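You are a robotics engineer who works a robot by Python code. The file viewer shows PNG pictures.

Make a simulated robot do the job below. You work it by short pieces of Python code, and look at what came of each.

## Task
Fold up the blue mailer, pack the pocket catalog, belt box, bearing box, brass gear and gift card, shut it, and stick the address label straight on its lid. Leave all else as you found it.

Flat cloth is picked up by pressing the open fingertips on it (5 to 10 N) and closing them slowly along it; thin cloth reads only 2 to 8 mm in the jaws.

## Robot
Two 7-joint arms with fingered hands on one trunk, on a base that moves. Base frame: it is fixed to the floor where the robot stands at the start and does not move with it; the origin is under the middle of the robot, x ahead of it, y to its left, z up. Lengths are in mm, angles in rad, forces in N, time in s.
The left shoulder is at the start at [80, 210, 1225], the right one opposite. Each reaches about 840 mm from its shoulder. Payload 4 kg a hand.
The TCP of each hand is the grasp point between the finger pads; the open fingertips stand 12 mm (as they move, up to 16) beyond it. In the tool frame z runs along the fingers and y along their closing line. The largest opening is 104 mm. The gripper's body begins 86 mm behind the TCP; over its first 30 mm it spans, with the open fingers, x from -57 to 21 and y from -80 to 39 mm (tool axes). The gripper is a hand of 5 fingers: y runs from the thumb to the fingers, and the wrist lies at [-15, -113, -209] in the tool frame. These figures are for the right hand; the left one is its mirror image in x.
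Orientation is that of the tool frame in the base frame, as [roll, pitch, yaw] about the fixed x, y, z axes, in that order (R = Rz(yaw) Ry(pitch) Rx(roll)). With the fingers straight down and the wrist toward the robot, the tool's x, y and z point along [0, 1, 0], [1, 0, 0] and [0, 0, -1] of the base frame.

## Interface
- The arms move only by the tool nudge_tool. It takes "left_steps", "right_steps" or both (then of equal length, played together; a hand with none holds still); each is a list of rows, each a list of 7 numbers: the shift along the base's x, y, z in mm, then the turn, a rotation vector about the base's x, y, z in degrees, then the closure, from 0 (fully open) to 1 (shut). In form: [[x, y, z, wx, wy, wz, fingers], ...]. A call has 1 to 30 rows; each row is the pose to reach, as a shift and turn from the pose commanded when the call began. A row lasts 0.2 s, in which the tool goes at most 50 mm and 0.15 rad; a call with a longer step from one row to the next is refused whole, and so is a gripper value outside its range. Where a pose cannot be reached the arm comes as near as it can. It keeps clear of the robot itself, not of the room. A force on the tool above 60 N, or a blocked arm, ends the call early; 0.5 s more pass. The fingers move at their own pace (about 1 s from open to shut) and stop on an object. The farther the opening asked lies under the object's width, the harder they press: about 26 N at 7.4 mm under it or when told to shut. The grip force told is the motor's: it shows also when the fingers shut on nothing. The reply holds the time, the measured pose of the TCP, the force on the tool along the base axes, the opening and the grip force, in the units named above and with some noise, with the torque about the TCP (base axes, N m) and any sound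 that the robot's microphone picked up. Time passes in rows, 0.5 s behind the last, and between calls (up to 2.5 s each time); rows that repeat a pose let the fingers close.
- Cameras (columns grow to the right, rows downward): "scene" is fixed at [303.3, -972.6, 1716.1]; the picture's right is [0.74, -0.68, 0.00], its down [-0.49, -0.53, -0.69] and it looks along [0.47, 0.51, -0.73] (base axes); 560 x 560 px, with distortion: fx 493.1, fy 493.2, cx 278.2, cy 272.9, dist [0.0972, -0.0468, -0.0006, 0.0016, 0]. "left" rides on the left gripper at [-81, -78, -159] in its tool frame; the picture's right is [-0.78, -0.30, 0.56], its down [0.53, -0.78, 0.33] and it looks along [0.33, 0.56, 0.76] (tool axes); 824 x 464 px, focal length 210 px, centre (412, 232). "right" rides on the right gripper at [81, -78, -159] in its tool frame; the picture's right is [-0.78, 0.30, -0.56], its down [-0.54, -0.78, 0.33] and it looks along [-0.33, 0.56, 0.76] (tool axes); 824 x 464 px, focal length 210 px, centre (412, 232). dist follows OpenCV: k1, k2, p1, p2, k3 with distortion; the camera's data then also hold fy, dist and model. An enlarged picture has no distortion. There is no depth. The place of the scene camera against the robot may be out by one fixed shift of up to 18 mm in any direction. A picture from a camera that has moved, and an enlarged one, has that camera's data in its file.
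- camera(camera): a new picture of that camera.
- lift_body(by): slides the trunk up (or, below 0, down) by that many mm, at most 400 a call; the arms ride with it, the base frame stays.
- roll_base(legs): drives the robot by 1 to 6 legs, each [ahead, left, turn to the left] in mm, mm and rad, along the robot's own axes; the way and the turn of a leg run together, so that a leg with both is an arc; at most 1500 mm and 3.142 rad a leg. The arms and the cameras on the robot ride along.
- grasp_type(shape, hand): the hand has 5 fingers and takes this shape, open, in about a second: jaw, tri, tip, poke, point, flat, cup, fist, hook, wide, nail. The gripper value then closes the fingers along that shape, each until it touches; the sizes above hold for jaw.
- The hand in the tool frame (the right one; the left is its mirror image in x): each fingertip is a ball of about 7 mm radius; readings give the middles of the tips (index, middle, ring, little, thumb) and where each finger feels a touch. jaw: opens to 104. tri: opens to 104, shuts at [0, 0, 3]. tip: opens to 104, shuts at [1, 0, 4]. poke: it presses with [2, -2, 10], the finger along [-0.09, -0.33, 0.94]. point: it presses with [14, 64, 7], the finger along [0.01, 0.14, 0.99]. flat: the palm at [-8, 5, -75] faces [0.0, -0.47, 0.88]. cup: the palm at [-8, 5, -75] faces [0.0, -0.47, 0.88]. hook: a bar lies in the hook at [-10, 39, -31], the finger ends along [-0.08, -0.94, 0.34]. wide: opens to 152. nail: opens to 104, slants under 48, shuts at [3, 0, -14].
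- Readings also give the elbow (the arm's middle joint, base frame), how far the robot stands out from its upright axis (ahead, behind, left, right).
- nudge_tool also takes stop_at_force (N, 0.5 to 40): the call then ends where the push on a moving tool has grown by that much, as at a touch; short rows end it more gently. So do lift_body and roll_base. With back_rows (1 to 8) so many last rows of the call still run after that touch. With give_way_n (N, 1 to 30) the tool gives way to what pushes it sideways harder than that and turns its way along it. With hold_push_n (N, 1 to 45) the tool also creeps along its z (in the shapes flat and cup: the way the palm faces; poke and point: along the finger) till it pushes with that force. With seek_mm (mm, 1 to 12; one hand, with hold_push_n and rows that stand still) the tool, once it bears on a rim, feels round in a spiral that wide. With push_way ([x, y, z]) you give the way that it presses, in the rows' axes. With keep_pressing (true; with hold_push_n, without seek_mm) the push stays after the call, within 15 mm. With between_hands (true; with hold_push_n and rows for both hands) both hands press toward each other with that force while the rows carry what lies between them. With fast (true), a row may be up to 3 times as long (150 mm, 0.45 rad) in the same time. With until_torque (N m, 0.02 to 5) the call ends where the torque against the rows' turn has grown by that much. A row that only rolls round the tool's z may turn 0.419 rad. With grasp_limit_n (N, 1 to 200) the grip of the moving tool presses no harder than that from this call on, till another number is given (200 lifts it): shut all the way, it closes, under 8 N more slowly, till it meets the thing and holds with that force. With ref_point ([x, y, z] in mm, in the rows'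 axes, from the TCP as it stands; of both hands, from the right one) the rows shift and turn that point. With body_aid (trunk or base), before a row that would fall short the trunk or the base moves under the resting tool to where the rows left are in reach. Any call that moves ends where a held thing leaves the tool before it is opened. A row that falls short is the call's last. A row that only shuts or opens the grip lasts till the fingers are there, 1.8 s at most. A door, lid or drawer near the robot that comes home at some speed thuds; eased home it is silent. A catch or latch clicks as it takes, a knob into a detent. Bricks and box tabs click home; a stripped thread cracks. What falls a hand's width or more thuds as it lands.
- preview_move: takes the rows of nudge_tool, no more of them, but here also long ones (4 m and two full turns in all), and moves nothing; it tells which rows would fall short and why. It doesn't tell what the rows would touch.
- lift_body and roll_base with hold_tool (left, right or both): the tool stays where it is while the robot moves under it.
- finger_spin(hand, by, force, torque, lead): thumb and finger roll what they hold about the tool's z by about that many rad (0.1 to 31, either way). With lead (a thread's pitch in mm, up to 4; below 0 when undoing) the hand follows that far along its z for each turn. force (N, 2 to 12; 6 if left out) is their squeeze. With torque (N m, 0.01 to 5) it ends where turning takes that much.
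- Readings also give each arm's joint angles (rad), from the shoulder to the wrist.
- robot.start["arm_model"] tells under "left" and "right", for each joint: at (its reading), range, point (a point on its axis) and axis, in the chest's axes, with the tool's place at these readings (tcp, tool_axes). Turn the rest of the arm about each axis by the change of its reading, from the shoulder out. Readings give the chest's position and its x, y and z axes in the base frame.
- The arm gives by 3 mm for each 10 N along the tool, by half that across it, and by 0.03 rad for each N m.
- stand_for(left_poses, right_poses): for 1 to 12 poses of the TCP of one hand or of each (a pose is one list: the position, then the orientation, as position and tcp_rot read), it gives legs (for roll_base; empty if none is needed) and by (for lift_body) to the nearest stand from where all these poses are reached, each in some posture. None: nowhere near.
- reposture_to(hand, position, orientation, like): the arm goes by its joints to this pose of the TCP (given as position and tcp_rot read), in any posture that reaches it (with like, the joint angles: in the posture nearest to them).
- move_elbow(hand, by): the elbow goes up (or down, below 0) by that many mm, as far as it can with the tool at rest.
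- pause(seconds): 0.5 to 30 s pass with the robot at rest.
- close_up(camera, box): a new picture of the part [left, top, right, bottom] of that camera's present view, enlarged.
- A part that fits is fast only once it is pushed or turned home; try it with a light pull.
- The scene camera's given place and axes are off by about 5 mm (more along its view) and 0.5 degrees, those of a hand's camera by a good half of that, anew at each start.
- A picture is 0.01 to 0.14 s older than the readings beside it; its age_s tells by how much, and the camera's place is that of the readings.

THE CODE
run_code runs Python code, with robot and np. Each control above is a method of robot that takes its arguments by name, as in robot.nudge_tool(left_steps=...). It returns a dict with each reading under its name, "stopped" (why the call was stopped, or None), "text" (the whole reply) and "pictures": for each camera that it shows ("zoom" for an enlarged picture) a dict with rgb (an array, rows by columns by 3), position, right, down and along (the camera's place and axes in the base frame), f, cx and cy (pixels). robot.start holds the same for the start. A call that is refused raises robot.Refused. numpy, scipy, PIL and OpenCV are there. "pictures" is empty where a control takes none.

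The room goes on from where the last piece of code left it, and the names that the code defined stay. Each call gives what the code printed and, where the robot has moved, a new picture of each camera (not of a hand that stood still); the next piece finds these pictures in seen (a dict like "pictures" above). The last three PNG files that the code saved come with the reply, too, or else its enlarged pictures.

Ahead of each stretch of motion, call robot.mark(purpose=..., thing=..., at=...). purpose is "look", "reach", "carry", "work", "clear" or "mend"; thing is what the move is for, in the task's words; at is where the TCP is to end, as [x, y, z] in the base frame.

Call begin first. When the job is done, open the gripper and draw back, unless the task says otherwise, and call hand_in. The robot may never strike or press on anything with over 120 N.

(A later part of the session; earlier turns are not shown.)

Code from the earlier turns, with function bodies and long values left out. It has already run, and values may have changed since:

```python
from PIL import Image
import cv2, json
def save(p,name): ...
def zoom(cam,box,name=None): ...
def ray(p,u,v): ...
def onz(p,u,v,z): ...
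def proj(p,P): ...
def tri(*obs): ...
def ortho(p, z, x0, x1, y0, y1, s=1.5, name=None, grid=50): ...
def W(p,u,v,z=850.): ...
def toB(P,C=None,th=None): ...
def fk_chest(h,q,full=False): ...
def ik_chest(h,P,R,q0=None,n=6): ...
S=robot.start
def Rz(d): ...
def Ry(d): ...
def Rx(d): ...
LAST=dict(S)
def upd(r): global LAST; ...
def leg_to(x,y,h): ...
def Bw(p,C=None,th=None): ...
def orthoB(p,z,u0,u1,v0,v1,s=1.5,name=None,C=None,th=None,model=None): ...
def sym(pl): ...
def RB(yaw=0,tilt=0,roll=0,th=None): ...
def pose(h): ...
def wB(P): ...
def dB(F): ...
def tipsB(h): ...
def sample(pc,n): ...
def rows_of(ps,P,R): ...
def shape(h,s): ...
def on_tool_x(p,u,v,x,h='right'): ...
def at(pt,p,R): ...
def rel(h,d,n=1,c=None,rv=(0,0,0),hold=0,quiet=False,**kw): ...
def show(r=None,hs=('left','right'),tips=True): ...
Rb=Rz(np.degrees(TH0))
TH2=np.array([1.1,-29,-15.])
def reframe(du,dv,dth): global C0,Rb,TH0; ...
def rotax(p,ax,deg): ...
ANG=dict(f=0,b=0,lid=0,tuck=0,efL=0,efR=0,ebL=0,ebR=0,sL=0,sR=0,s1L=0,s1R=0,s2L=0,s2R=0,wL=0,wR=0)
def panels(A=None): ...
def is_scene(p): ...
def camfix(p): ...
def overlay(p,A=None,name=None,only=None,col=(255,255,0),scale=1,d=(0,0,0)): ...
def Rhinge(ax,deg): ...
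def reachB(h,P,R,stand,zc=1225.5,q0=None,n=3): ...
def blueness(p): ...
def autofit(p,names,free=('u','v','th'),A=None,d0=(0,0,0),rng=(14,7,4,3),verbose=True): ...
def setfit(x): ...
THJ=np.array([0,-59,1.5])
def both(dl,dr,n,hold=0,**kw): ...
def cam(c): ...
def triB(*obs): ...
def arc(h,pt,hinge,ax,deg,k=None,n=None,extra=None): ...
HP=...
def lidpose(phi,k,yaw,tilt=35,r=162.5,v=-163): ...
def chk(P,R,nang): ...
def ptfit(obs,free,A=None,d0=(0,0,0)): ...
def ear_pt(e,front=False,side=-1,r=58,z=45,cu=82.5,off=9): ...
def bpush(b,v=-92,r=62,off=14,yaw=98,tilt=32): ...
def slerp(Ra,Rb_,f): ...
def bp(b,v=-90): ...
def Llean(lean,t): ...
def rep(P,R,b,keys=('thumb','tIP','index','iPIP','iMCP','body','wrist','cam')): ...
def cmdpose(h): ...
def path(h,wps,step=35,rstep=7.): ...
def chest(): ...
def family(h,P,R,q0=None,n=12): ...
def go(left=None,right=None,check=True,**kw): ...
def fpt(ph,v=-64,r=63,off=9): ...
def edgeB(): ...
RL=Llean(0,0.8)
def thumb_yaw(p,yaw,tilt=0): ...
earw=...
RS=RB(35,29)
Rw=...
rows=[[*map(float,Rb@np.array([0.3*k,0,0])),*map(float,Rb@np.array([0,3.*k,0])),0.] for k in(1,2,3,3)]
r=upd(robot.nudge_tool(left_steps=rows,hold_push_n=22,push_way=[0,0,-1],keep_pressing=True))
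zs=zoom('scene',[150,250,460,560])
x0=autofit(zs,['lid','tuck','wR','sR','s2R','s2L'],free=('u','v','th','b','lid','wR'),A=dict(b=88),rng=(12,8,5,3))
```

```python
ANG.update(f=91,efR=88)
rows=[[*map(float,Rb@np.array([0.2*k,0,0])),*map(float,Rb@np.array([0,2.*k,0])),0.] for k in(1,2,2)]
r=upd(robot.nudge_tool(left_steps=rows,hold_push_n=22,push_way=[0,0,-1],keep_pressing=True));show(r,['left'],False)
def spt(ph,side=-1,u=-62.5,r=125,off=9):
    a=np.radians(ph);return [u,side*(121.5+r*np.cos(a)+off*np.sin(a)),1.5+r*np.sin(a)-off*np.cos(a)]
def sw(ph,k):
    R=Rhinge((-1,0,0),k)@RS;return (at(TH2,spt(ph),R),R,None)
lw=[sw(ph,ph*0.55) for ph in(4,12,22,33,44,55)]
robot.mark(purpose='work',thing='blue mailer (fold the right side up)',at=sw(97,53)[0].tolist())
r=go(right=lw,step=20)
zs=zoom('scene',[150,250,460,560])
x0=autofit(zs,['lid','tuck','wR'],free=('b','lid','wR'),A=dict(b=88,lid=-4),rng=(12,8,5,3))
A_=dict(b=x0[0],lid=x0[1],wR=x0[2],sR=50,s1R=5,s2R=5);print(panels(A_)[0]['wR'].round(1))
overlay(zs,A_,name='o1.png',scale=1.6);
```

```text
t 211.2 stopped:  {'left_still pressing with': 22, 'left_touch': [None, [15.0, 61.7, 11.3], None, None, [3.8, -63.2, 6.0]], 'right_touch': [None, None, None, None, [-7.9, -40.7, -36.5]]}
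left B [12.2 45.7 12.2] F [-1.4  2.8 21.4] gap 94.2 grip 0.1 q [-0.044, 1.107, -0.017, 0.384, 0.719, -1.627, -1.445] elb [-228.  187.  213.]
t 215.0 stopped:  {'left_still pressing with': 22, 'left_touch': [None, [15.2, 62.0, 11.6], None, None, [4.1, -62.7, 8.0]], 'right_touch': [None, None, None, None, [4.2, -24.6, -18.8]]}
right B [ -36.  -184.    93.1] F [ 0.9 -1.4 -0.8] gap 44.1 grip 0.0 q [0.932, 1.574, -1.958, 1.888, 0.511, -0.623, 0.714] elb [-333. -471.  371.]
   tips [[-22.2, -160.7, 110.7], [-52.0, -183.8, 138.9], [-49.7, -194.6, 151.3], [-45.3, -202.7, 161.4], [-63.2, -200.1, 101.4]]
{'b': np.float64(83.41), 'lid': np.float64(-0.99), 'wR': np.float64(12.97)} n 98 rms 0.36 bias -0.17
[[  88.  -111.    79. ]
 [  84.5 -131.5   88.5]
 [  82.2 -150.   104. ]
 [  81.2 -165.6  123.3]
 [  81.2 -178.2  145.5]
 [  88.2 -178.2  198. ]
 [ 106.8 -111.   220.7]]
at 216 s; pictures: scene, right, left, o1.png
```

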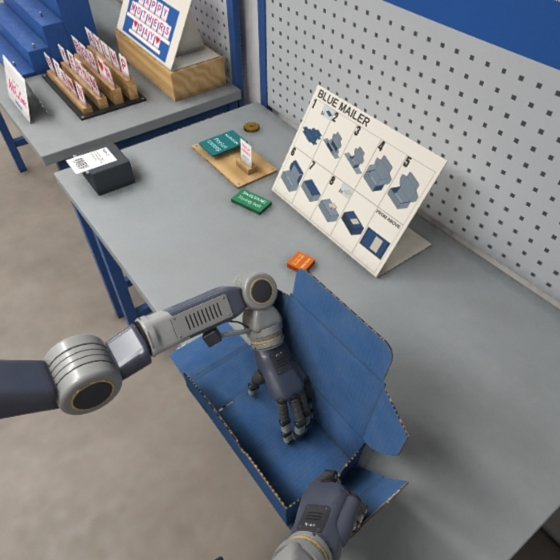

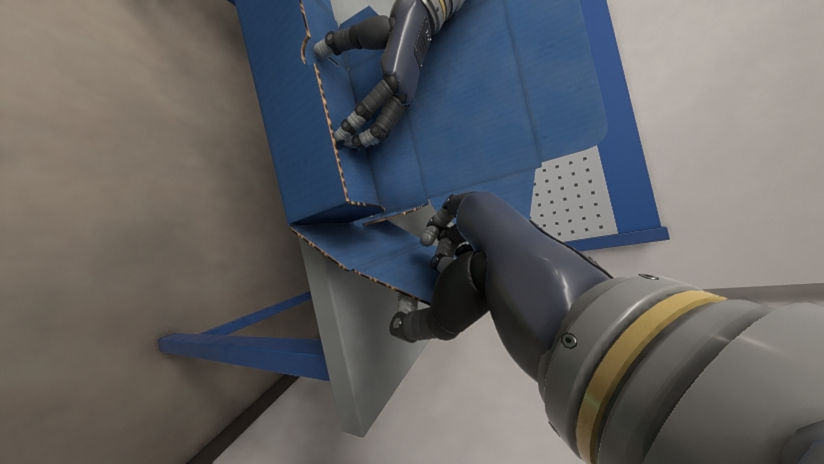

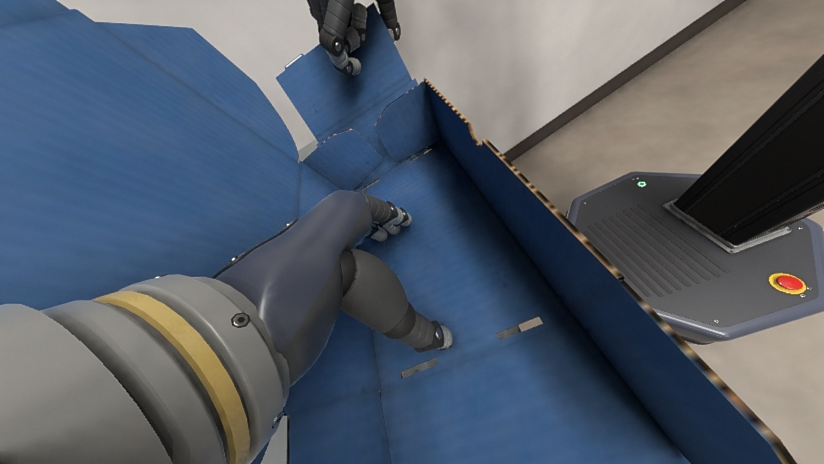

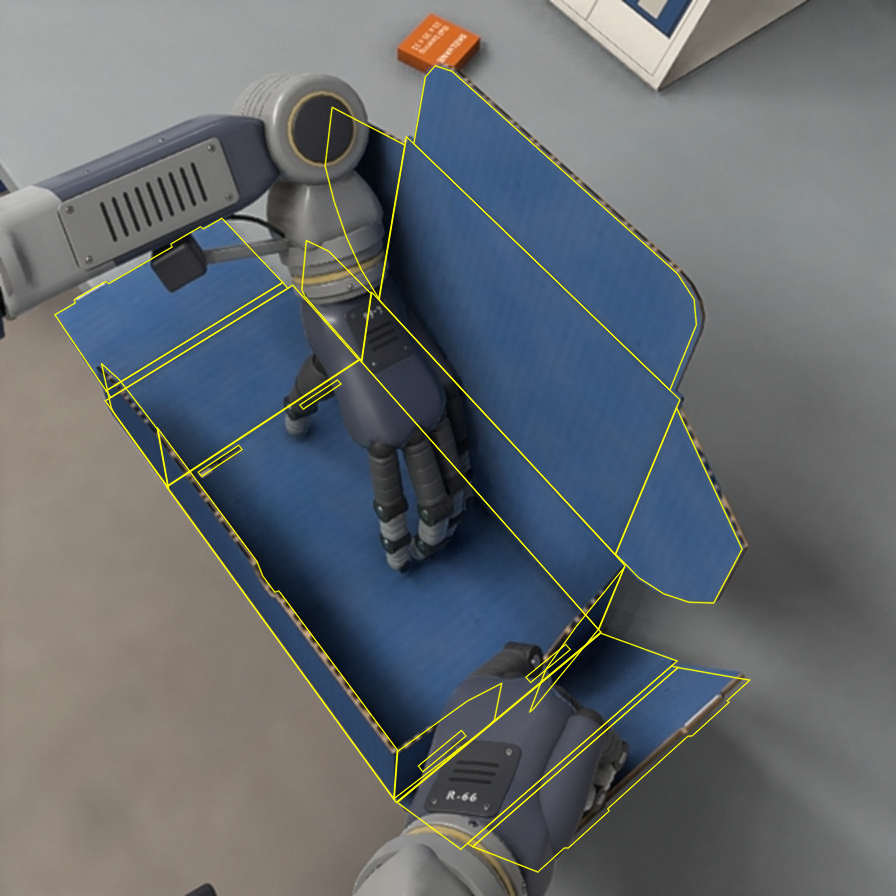

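```python
ANG.update(b=83.4,lid=-1,wR=13)
lw=[sw(ph,ph*0.55) for ph in(66,77,88,98)]
r=go(right=lw,step=20,hold=2)
zs=zoom('scene',[180,280,460,560],'o1.png')
```

```text
t 220.1 stopped:  {'left_mean force': [-1.86, 3.31, 22.21], 'left_still pressing with': 22, 'left_touch': [None, [14.9, 62.2, 11.3], None, None, [5.4, -62.9, 7.9]], 'right_mean force': [-0.75, -3.79, 0.69], 'right_touch': [None, None, [-30.2, -7.0, -35.2], None, [3.6, -26.9, -16.7]]}
right B [ -35.6 -104.6  111.5] F [-0.6 -4.7  1.4] gap 43.6 grip 0.1 q [0.382, 1.677, -1.951, 1.787, 0.679, -1.189, 0.667] elb [-230. -349.  405.]
   tips [[-21.8, -76.1, 117.8], [-51.6, -85.5, 153.1], [-48.3, -90.6, 170.0], [-44.4, -94.0, 182.1], [-63.0, -118.6, 126.8]]
at 221 s; pictures: scene, right, o1.png
```

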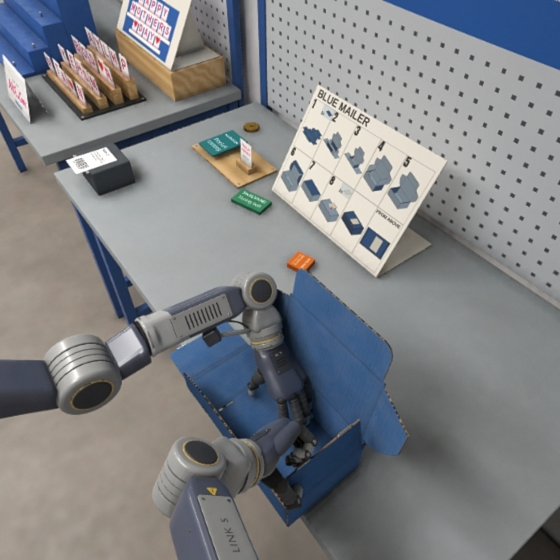

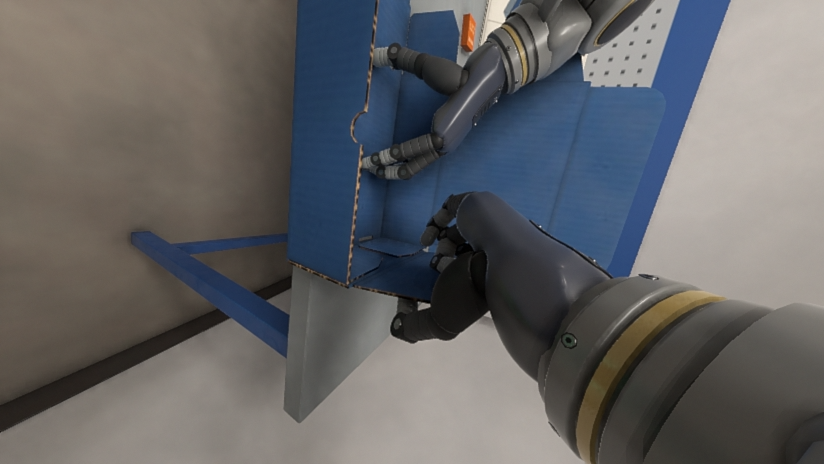

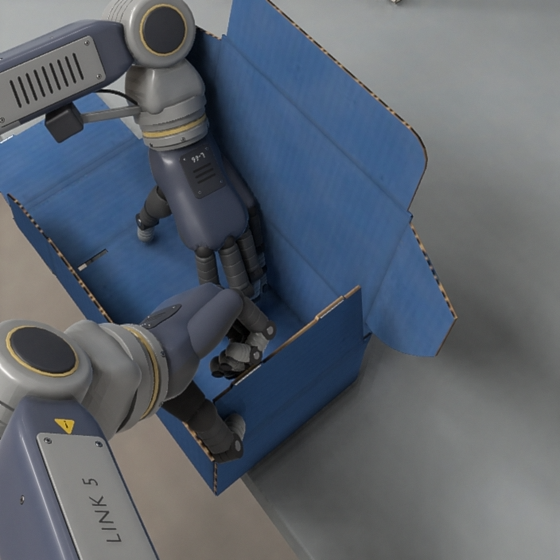

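```python
P_,R_,_=sw(58,32)
Rw=[sw(ph,ph*0.55) for ph in(85,72,60)]+[(P_+Rb@np.array([-30,-2,-2]),R_,None),(P_+Rb@np.array([-75,-15,0]),R_,None),(Bw([-120,-290,105]),RB(70,22),None),(Bw([-84,-312,92]),RB(90,22),None)]
robot.mark(purpose='reach',thing='blue mailer (right side flap)',at=Bw([-14,-290,92]).tolist())
r=go(right=Rw,step=30)
r=upd(robot.roll_base(legs=[[70,0,0]],hold_tool='left'))
r=shape('right','jaw');show(r)
zs=zoom('scene',[180,280,460,560])
overlay(zs,dict(sR=62,s1R=3,s2R=3),name='o1.png',scale=1.6);
```

```text
t 226.6 stopped:  {'left_still pressing with': 22, 'left_touch': [None, [15.2, 60.3, 10.5], None, None, [5.1, -60.7, 8.1]]}
right B [ -81.7 -308.    92.2] F [ 0.5 -1.  -0.5] gap 43.9 grip 0.0 q [0.995, 1.196, -1.323, 0.88, 2.154, -1.691, -1.709] elb [-364. -462.  253.]
   tips [[-83.1, -287.3, 116.9], [-71.9, -329.5, 134.6], [-56.3, -336.2, 140.4], [-45.4, -339.4, 146.5], [-82.8, -340.8, 95.3]]
t 230.9 stopped:  {'left_still pressing with': 22, 'left_touch': [None, [16.2, 64.2, 10.4], None, None, [5.4, -62.9, 7.7]]}
left B [13.1 43.5 13.2] F [ 0.6 -3.8 21.2] gap 94.1 grip 0.1 q [-0.054, 0.785, -0.007, 0.962, 0.733, -1.817, -1.274] elb [-220.  189.  138.]
   tips [[7.0, -15.4, 14.3], [22.4, -17.4, 10.6], [40.3, -16.7, 10.2], [58.9, -13.2, 25.2], [12.8, 101.3, 10.3]]
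right B [ -12.  -310.4   90.9] F [ 0.1 -0.6  0.3] gap 94.6 grip 0.1 q [0.997, 1.197, -1.325, 0.887, 2.15, -1.688, -1.703] elb [-296. -463.  255.]
   tips [[-18.2, -256.1, 110.3], [-1.5, -258.0, 108.3], [15.3, -261.2, 109.0], [30.3, -270.5, 122.9], [-11.4, -362.8, 67.2]]
at 232 s; pictures: scene, right, left, o1.png
```

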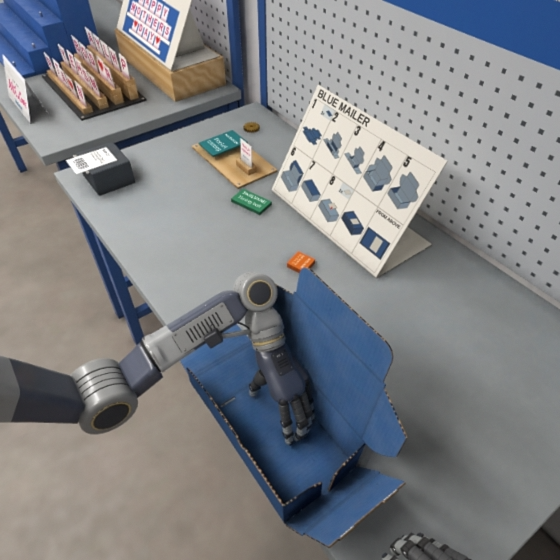

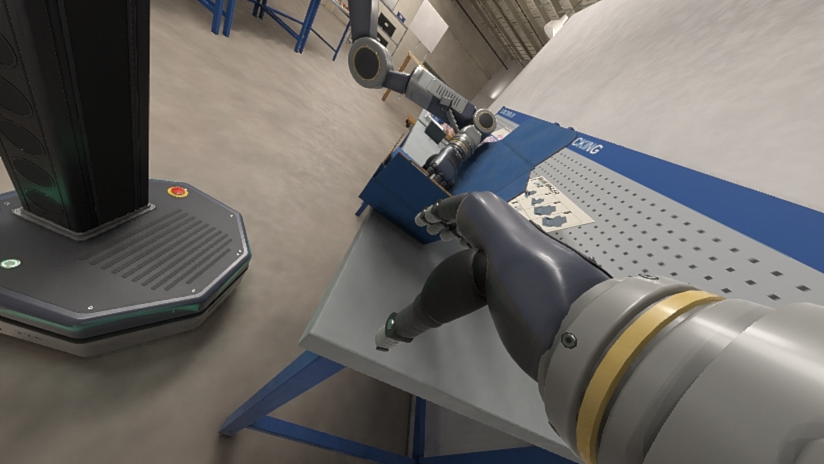

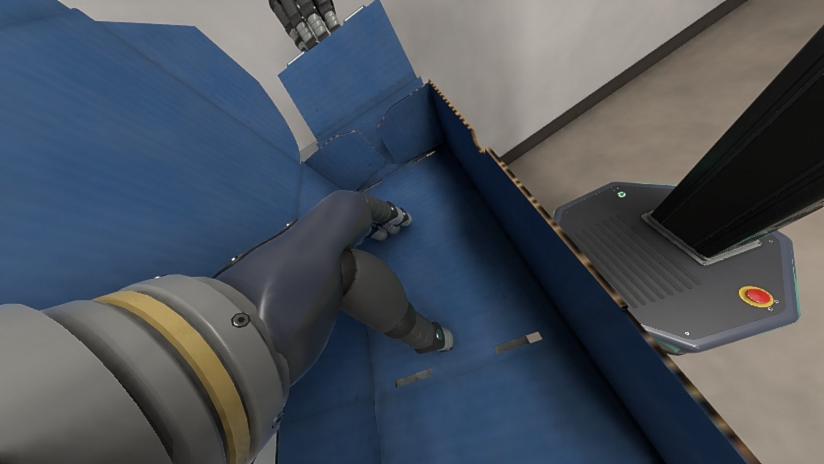

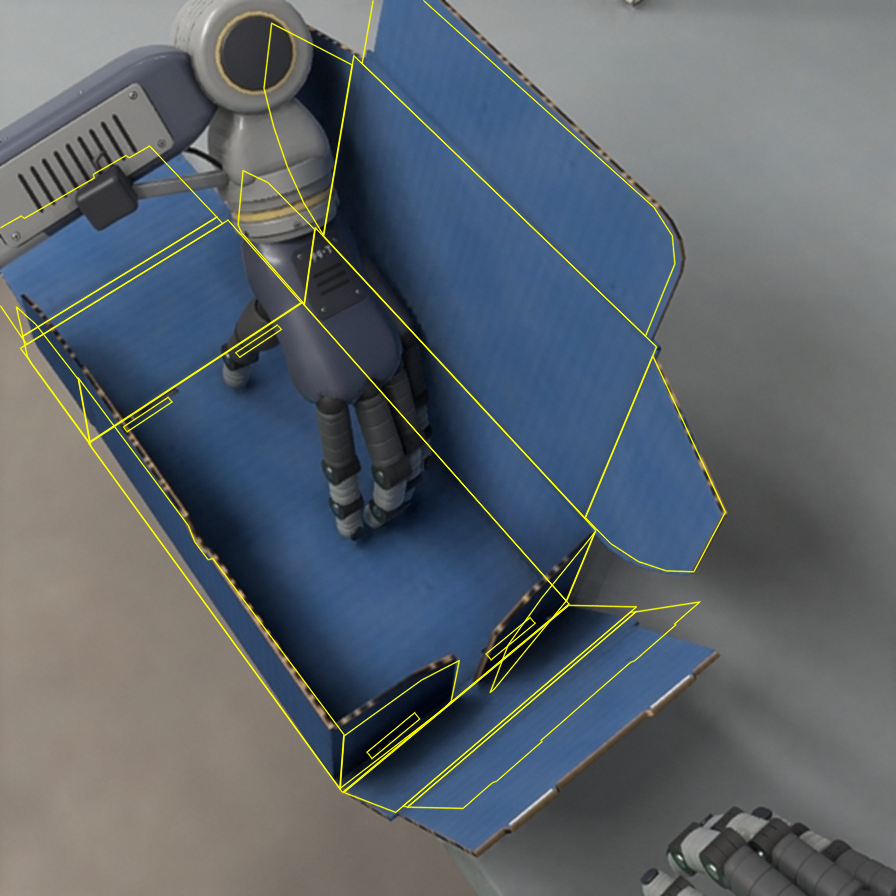

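```python
k=1.6
D=ptfit([(zs,719/k,655/k,'s2R',71.5,-284),(zs,476/k,854/k,'s2R',-71.5,-284),(zs,340/k,786/k,'base',-79,-121),(zs,332/k,724/k,'front',-156,-119),(zs,86/k,371/k,'front',-156,119),(zs,654/k,344/k,'lid',307,-111),(zs,364/k,55/k,'lid',307,111),(zs,593/k,527/k,'back',156,-119),(zs,392/k,817/k,'sR',-78.5,-201)],['u','v','th','b','lid','f','sR','s1R'],dict(sR=50))
x0=autofit(zs,['lid','tuck','wR','s2R','s2L','front'],free=('u','v','th','b','sR'),A={k_:v for k_,v in D.items() if k_ in ANG},d0=(D['u'],D['v'],D['th']),rng=(5,3))
overlay(zs,{k_:v for k_,v in D.items() if k_ in ANG},name='o1.png',scale=1.6,d=(D['u'],D['v'],D['th']));
```

```text
{'u': 2.1, 'v': 2.1, 'th': -1.6, 'b': 82.5, 'lid': 0.1, 'f': 91.1, 'sR': 58.1, 's1R': -2.6} err mm [2.1 1.3 2.8 2.4 3.4 2.  2.2 1.9 0.5]
{'u': np.float64(3.23), 'v': np.float64(2.48), 'th': np.float64(-2.18), 'b': np.float64(82.52), 'sR': np.float64(58.84)} n 194 rms 0.55 bias -0.9
at 232 s; pictures: o1.png
```

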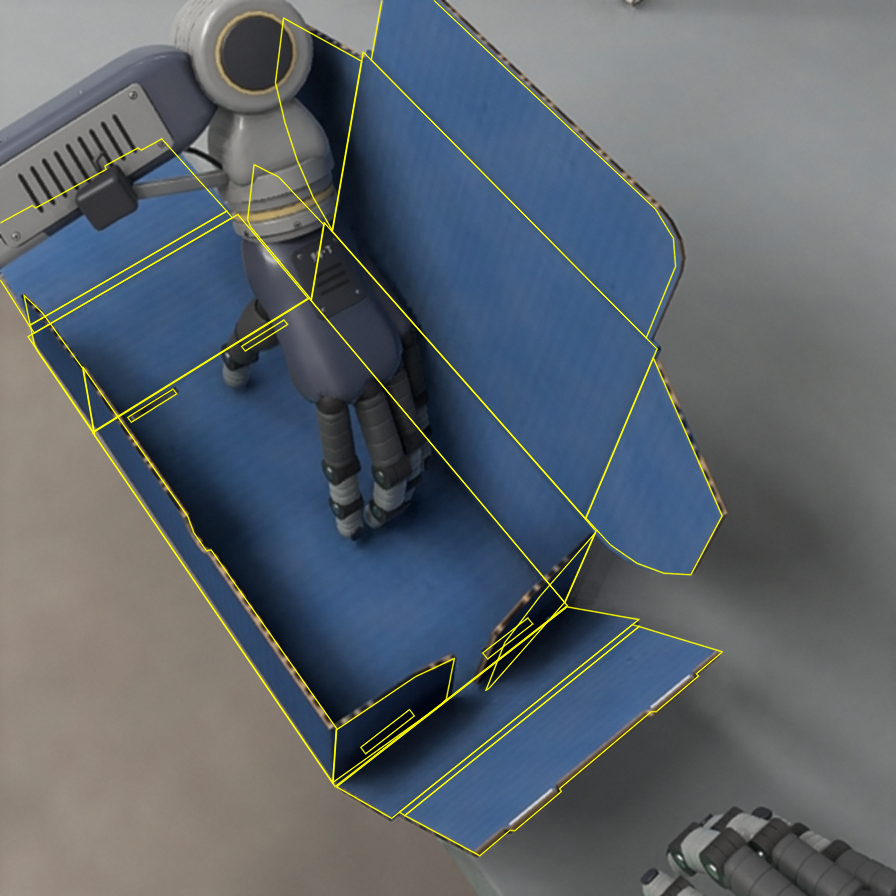

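```python
reframe(2.8,2.4,-2.0);ANG.update(b=82.5,lid=0,sR=58,s1R=-2.6)
def drawtips(p,im=None,scale=1,name=None,hs=('left','right')):
    q=camfix(p)
    if im is None:
        im=np.ascontiguousarray(np.asarray(p['rgb']).astype(np.uint8))
        if scale!=1: im=cv2.resize(im,None,fx=scale,fy=scale,interpolation=cv2.INTER_CUBIC)
    for h in hs:
        P,R=pose(h)
        for t in LAST[h+'_fingertips']:
            X=P+R@np.array(t);dz=(X-q['position'])@q['along']
            if dz<20: continue
            uv=(proj(q,X)[0]+.5)*scale-.5;cv2.circle(im,tuple(np.round(uv).astype(int)),max(1,int(round(7*q['f']*scale/dz))),(255,60,60),1,cv2.LINE_AA)
    if name: Image.fromarray(im).save(name)
    return im
def jawpose(s,z,tilt,c,side=-1,uT=-14):
    """middle fingertip at s inward of the side crease, height z"""
    R=RB(-90*side,tilt);ft=np.array([0,59-52*c,3.8])
    return (at(ft,[uT,side*(121.5-s),z],R),R,c)
def flap(a,r): a=np.radians(a);return -r*np.cos(a)-9*np.sin(a),1.5+r*np.sin(a)-9*np.cos(a)
ph1=[jawpose(-115,92,24,.3)]+[jawpose(*flap(a,r),24,.3) for a,r in((50,120),(60,124),(70,128),(80,131),(89,134))]
robot.mark(purpose='work',thing='blue mailer (raise the right side)',at=ph1[-1][0].tolist())
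r=go(right=ph1,step=20)
rows=[[*map(float,Rb@np.array([-0.3*k,0,0])),*map(float,Rb@np.array([0,-3.25*k,0])),0.] for k in(1,2,3,4,4)]
r=upd(robot.nudge_tool(left_steps=rows,hold_push_n=24,push_way=[0,0,-1],keep_pressing=True));show(r)
zs=zoom('scene',[180,280,460,560])
drawtips(zs,overlay(zs,dict(sR=89,s1R=5,s2R=5,b=91,lid=-1,ebR=90,efR=90),scale=1.6),1.6,'o1.png');
```

```text
t 236.1 stopped:  {'left_still pressing with': 22, 'left_touch': [None, [14.9, 59.6, 11.3], None, None, [5.1, -64.9, 6.3]], 'right_touch': [None, [-11.3, 61.6, -6.3], None, None, None]}
right B [ -15.1 -173.5  122.1] F [-0.  -0.7  0.6] gap 70.9 grip 0.1 q [0.97, 1.117, -1.333, 1.326, 2.098, -1.361, -1.337] elb [-282. -463.  225.]
   tips [[-20.4, -132.2, 135.9], [-3.9, -131.8, 136.2], [12.7, -133.1, 140.3], [27.1, -137.7, 154.2], [-15.3, -211.4, 101.5]]
t 238.1 stopped:  {'left_still pressing with': 24, 'left_touch': [None, [6.8, 58.2, 12.5], None, None, [-2.9, -65.1, 8.3]], 'right_touch': [None, [-11.3, 60.3, -5.9], None, None, None]}
left B [ 5.2 40.3 12.5] F [-0.9 -4.1 23.9] gap 94.3 grip 0.0 q [-0.054, 0.634, -0.024, 1.234, 0.703, -1.73, -1.325] elb [-267.  184.  112.]
   tips [[1.5, -18.8, 11.9], [17.8, -15.0, 10.7], [35.0, -18.8, 15.2], [49.6, -14.8, 34.0], [4.5, 97.9, 9.8]]
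right B [ -15.3 -173.6  122.4] F [ 0.1  0.1 -0.2] gap 70.6 grip 0.1 q [0.97, 1.119, -1.333, 1.325, 2.098, -1.361, -1.337] elb [-282. -461.  230.]
   tips [[-20.6, -132.3, 136.2], [-4.4, -132.7, 136.8], [12.5, -133.2, 140.6], [26.9, -137.8, 154.5], [-15.4, -211.5, 101.8]]
at 239 s; pictures: scene, right, left, o1.png
```

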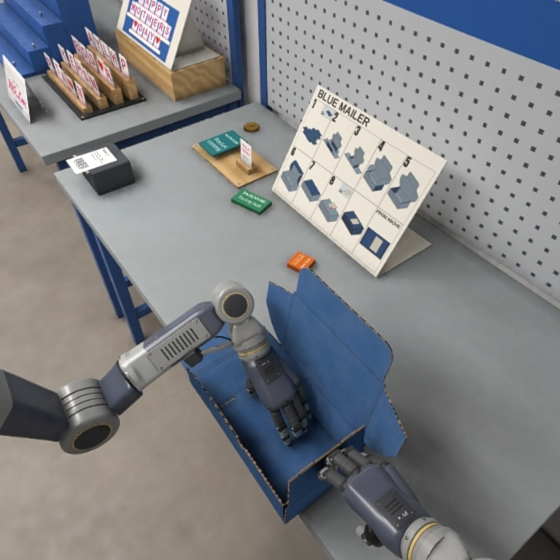

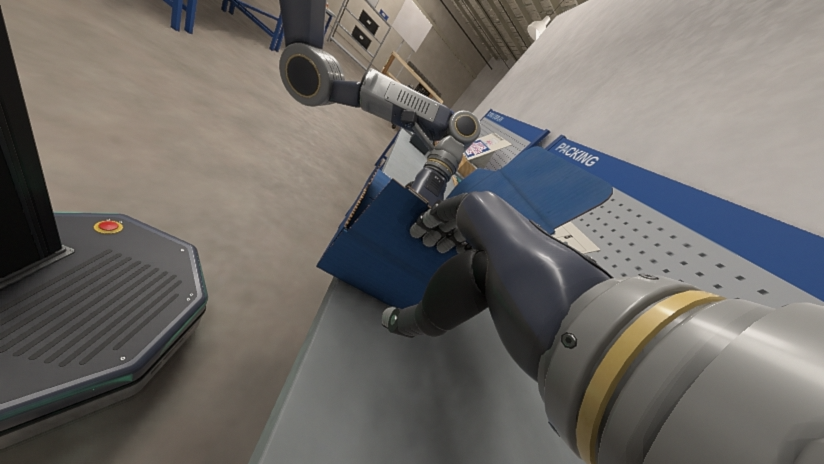

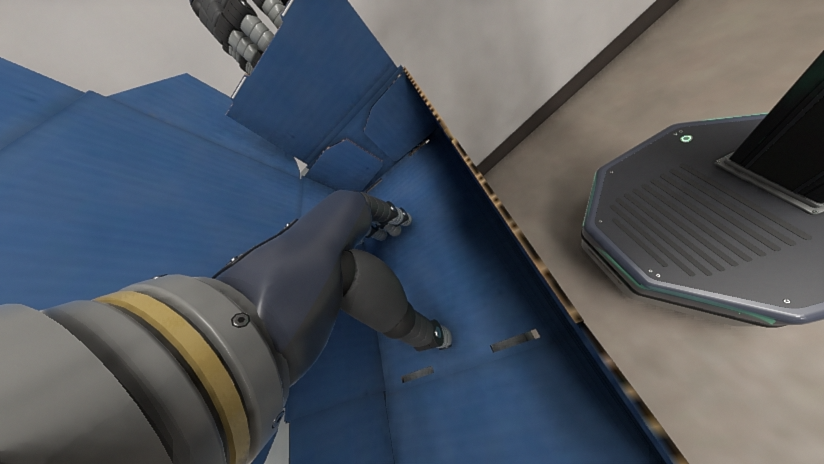

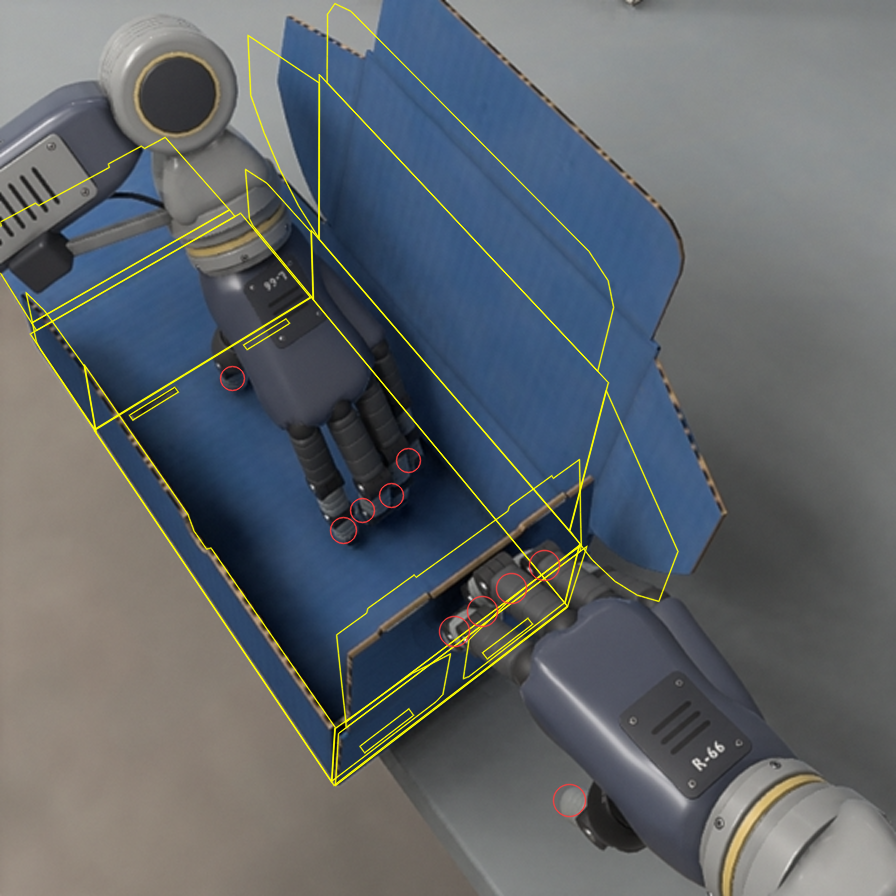

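```python
zl=zoom('left',[230,40,470,200],'zl.png')
```

```text
at 241 s; pictures: zl.png
```

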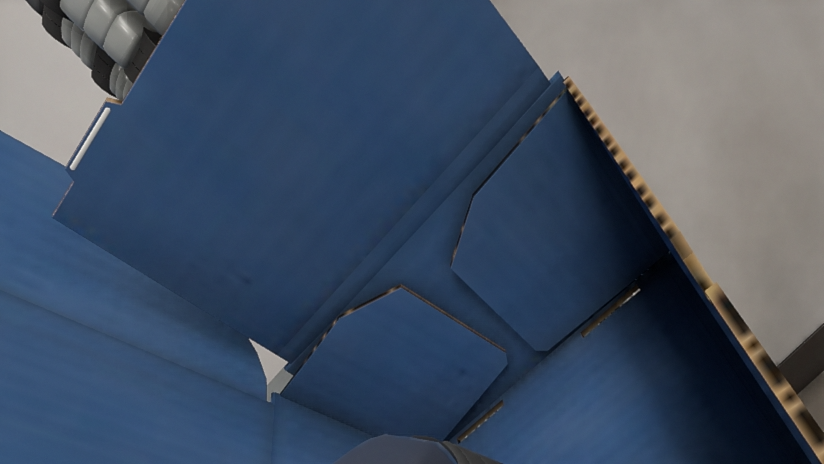

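```python
ROLL=[(10,139,24,.3),(33,130,24,.3),(51,113.5,25,.36),(60,95,20,.42),(60,74,13,.45),(54,55,7,.52),(42,39,2,.64)]
ph2=[jawpose(*a) for a in ROLL]
robot.mark(purpose='work',thing='blue mailer (roll the right side over)',at=jawpose(15,30,0,.92)[0].tolist())
r=go(right=ph2,step=13,rstep=4,hold=1)
zl=zoom('left',[230,40,470,200],'zl.png')
zs=zoom('scene',[220,380,400,560]);drawtips(zs,None,1,'o1.png');
```

```text
t 245.1 stopped:  {'left_still pressing with': 24, 'left_touch': [None, [7.3, 61.8, 12.3], None, None, [-4.2, -61.5, 8.2]], 'right_touch': [[5.7, 24.5, 6.9], None, None, None, [-0.3, -18.6, 3.3]]}
right B [ -12.6 -105.    39.7] F [-0.4  1.   0.8] gap 42.3 grip 5.7 q [0.714, 1.21, -1.566, 1.375, 1.785, -1.105, -1.04] elb [-217. -429.  260.]
   tips [[-19.1, -75.2, 36.6], [-1.9, -74.2, 37.1], [15.0, -77.9, 40.3], [30.5, -77.0, 51.9], [-12.4, -128.8, 36.5]]
at 247 s; pictures: scene, right, zl.png, o1.png
```

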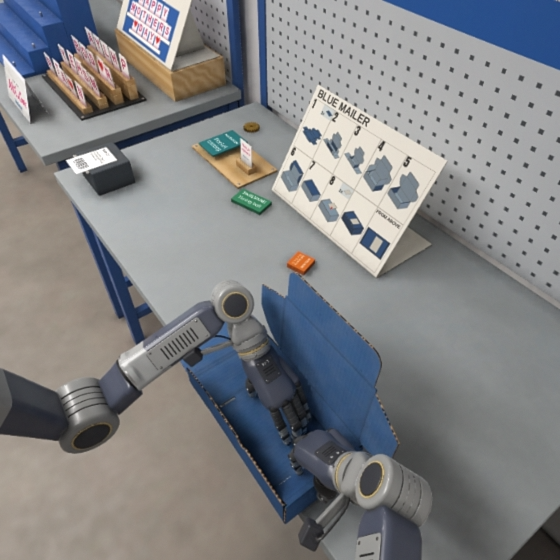

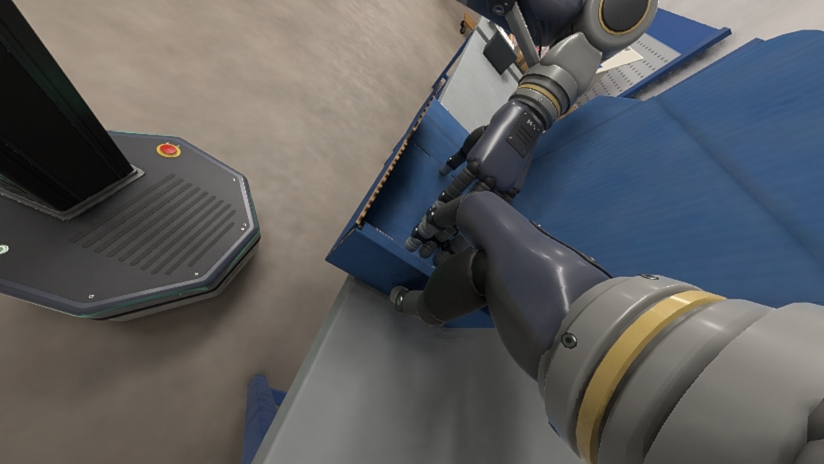

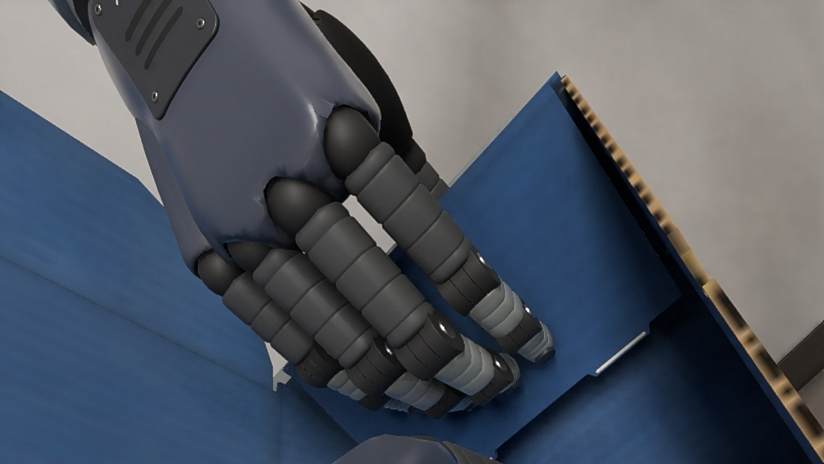

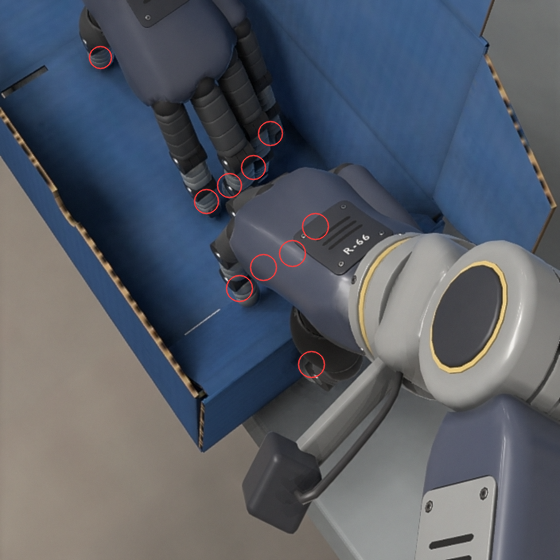

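```python
def tcpS(s,z,c,side=-1,uT=-13,tilt=0): return (Bw([uT,side*(121.5-s),z]),RB(-90*side,tilt),c)
ph3=[tcpS(13,37,.74),tcpS(9,35,.82),tcpS(6,34,.9),tcpS(4.5,34,1.0)]
r=go(right=[(*p,3.5) for p in ph3],hold=3)
print(r['text'][-400:])
zl=zoom('left',[280,60,480,200],'zl.png')
```

```text
t 251.1 stopped:  {'left_mean force': [1.42, -2.86, 23.93], 'left_still pressing with': 24, 'left_touch': [None, [7.5, 61.8, 10.7], None, None, [-4.1, -63.2, 8.0]], 'right_mean force': [1.16, 4.3, 4.12], 'right_touch': [[6.8, 16.1, 3.7], [-10.8, 16.5, 4.9], [-27.9, 15.0, 2.5], None, [-0.4, -7.4, 1.0]]}
right B [ -12.1 -113.6   37.7] F [0.3 4.7 3.7] gap 23.7 grip 22.3 q [0.723, 1.215, -1.574, 1.374, 1.773, -1.115, -1.037] elb [-217. -430.  262.]
   tips [[-19.4, -93.7, 33.7], [-1.8, -92.8, 35.3], [16.2, -93.8, 37.6], [31.0, -96.0, 49.5], [-11.9, -126.9, 36.4]]
1.574, 1.374, 1.773, -1.115, -1.037]
right_elbow: [305.3, -1069.3, 1113.3]
right joints allow a turn about the tool's z of: [3.491, -2.094]
trunk travel left (down, up): [-591.0, 249.0]
robot x, y, heading: [68.2, -635.7, -0.103]
stands out: [574.0, 270.0, 277.0, 484.0]
chest position: [71.1, -634.5, 1216.4]
chest axes: [[0.9945, -0.1045, -0.0006], [0.1045, 0.9945, 0.0004], [0.0005, -0.0005, 1.0]]
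at 252 s; pictures: scene, right, zl.png
```

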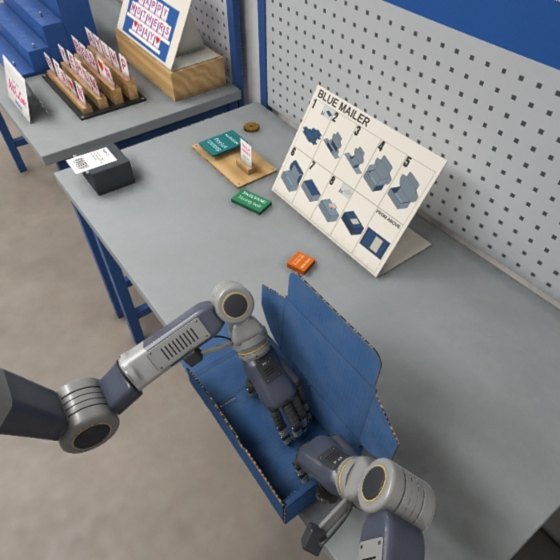

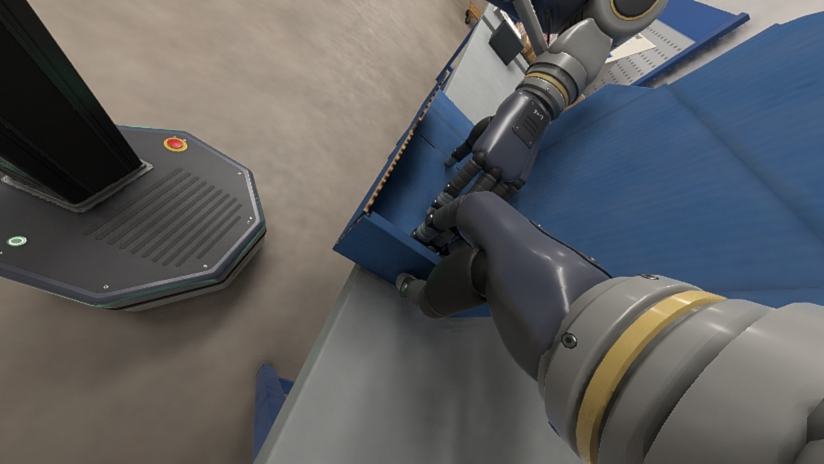

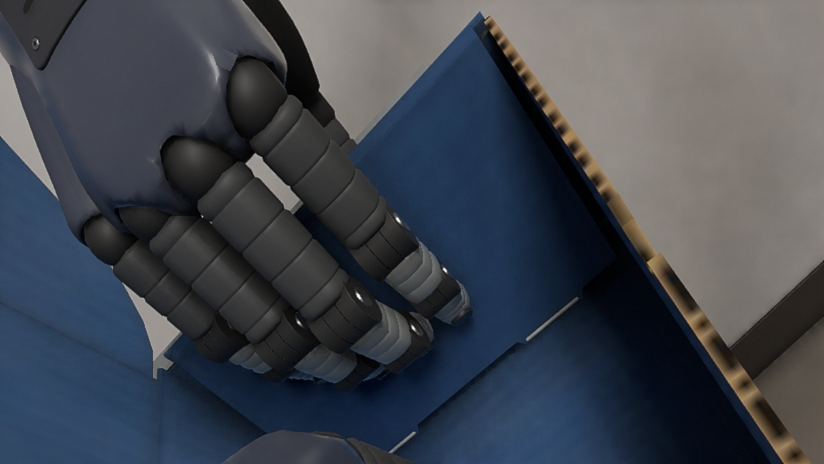

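```python
P,R=pose('right');th_=P+R@np.array(LAST['right_fingertips'][4])
rows=[[*map(float,Rb@np.array([0,-0.4*k,0.5*k])),*map(float,Rb@np.array([2.5*k,0,0])),1.] for k in(1,2,3,4,4,4)]
r=upd(robot.nudge_tool(right_steps=rows,ref_point=(th_-P).tolist()));show(r)
zl=zoom('left',[280,60,480,200],'zl.png')
```

```text
t 255.4 stopped:  {'left_mean force': [1.03, -1.75, 23.49], 'left_still pressing with': 24, 'left_touch': [None, [7.0, 60.3, 10.9], None, None, [-4.8, -63.5, 8.2]], 'right_mean force': [-0.19, -0.8, -0.65], 'right_touch': [[7.4, 7.1, 2.8], [-10.9, 6.4, 1.4], [-27.6, 7.1, -1.7], [-42.1, 9.8, -12.8], [0.0, -2.5, 2.4]]}
left B [ 8.3 42.9 11.7] F [ 1.1 -1.8 23.2] gap 94.0 grip 0.0 q [-0.052, 0.634, -0.028, 1.234, 0.695, -1.731, -1.326] elb [-266.  180.  112.]
   tips [[4.4, -16.2, 10.7], [20.9, -15.7, 9.9], [37.9, -16.3, 14.1], [52.5, -12.4, 32.9], [5.2, 99.6, 9.1]]
right B [ -12.9 -118.1   38.3] F [ 0.7 -1.3 -1.2] gap 11.1 grip 26.2 q [0.799, 1.122, -1.524, 1.339, 1.874, -1.133, -1.206] elb [-243. -437.  234.]
   tips [[-19.7, -107.1, 36.2], [-2.1, -106.1, 38.3], [14.7, -104.7, 41.3], [30.4, -106.8, 52.6], [-13.5, -124.8, 36.3]]
at 256 s; pictures: scene, right, zl.png
```

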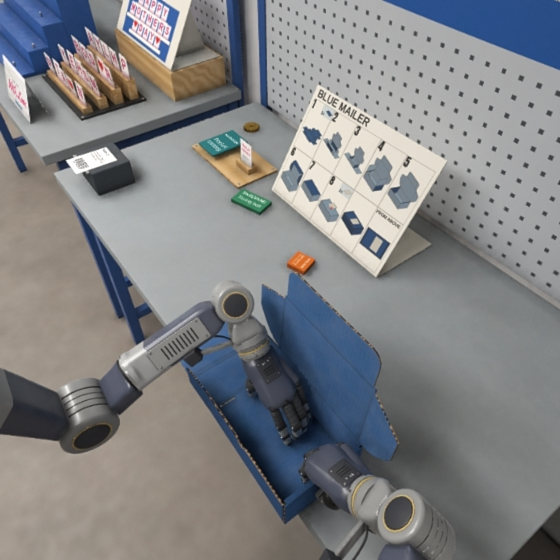

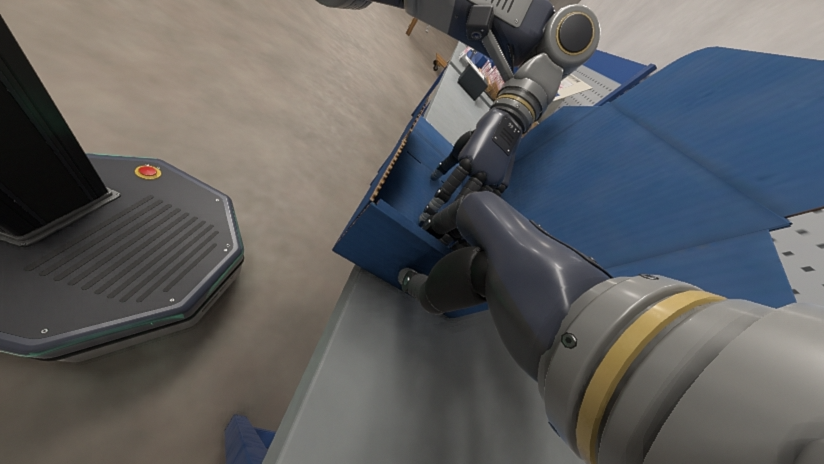

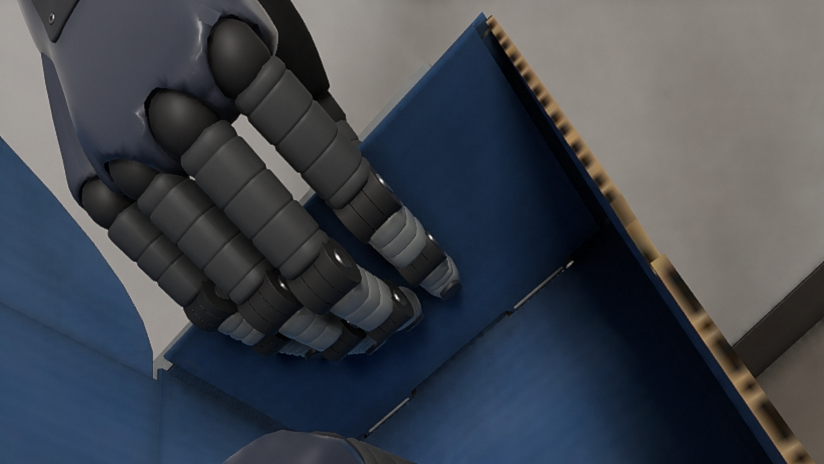

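```python
print([l for l in r['text'].split('\n') if 'sound' in l or 'click' in l or 'hear' in l])
P,R=pose('right');th_=P+R@np.array(LAST['right_fingertips'][4])
rows=[[*map(float,Rb@np.array([0,0,-0.7*k])),*map(float,Rb@np.array([-3.2*k,0,0])),1.] for k in(1,2,3,4,4,4)]
r=upd(robot.nudge_tool(right_steps=rows,ref_point=(th_-P).tolist()));show(r)
zl=zoom('left',[370,120,460,200],'zl.png')
```

```text
[]
t 259.8 stopped:  {'left_mean force': [1.19, -1.67, 23.55], 'left_still pressing with': 24, 'left_touch': [None, [7.3, 61.6, 10.8], None, None, [-4.0, -62.8, 7.5]], 'right_mean force': [-1.15, 1.39, 4.05], 'right_touch': [[6.0, 5.3, 4.2], [-10.9, 6.0, 2.8], [-26.6, 6.4, -2.4], None, [0.0, -3.4, 2.6]]}
left B [ 7.1 43.5 12. ] F [ 1.6 -1.6 24.7] gap 94.1 grip 0.1 q [-0.054, 0.637, -0.03, 1.234, 0.693, -1.733, -1.325] elb [-268.  181.  110.]
   tips [[3.3, -15.6, 10.7], [19.7, -15.1, 9.9], [36.7, -15.7, 14.1], [51.4, -12.0, 32.9], [4.1, 100.2, 9.6]]
right B [ -11.8 -115.6   37.5] F [-2.   0.4  4.3] gap 7.7 grip 26.3 q [0.702, 1.26, -1.6, 1.377, 1.766, -1.117, -0.99] elb [-210. -432.  274.]
   tips [[-17.7, -105.3, 33.9], [-0.7, -104.5, 34.9], [15.3, -105.1, 38.5], [31.3, -104.0, 48.9], [-11.6, -123.2, 35.5]]
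at 261 s; pictures: scene, right, zl.png
```

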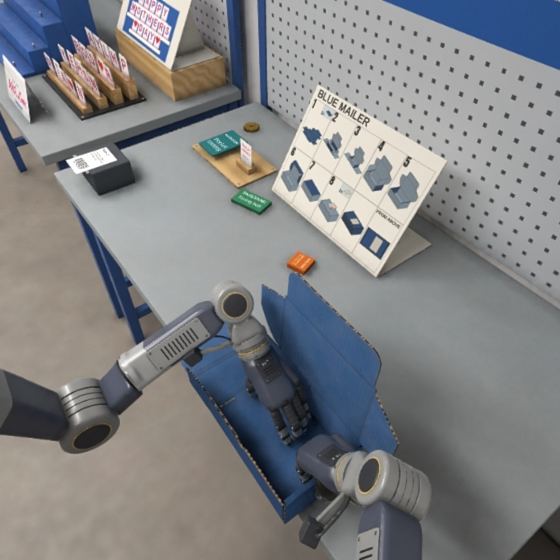

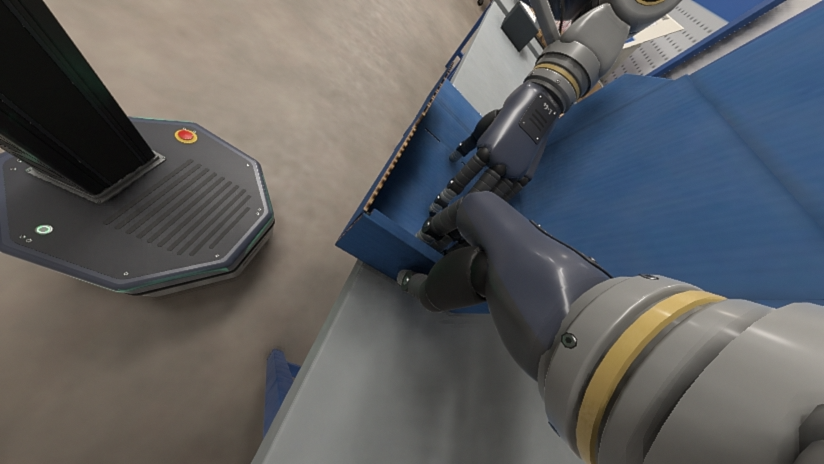

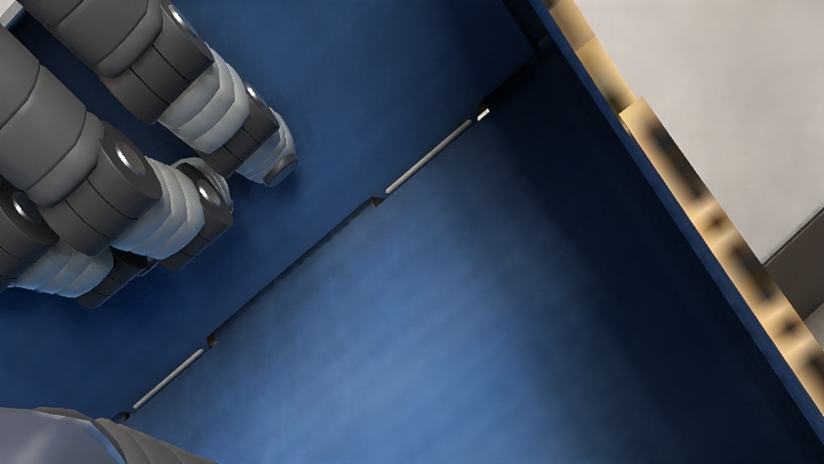

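```python
print([k for k in r.keys() if k not in S])
LOG=[]
def upd(r):
    global LAST
    LAST.update({k:v for k,v in r.items() if k!='pictures'});LOG.append(r.get('text',''))
    for l in r.get('text','').split('\n'):
        if any(w in l.lower() for w in('sound','click','heard','thud','crack','microph')): print('!!',l)
    return r
robot.mark(purpose='clear',thing='blue mailer (right side)',at=Bw([-12,-116,38]).tolist())
r=rel('right',[0,0,1],n=2,c=0.7,hold=1)
zl=zoom('left',[370,120,460,200],'zl.png')
```

```text
['left_mean force', 'left_still pressing with', 'left_touch', 'right_mean force', 'right_touch', "right joints allow a turn about the tool's z of"]
!! heard: click, click, click, click
t 263.8 stopped:  {'left_still pressing with': 24, 'left_touch': [None, [6.9, 61.6, 11.2], None, None, [-3.8, -63.3, 7.6]], 'heard': 'click, click, click, click'}
right B [ -13.2 -117.3   36.7] F [ 0.5  0.9 -0.3] gap 31.4 grip 0.0 q [0.703, 1.257, -1.604, 1.381, 1.761, -1.117, -0.988] elb [-213. -429.  271.]
   tips [[-19.8, -95.5, 31.2], [-2.6, -95.4, 31.5], [14.6, -93.4, 35.1], [29.6, -92.4, 47.8], [-13.5, -139.5, 35.0]]
at 265 s; pictures: scene, right, zl.png
```

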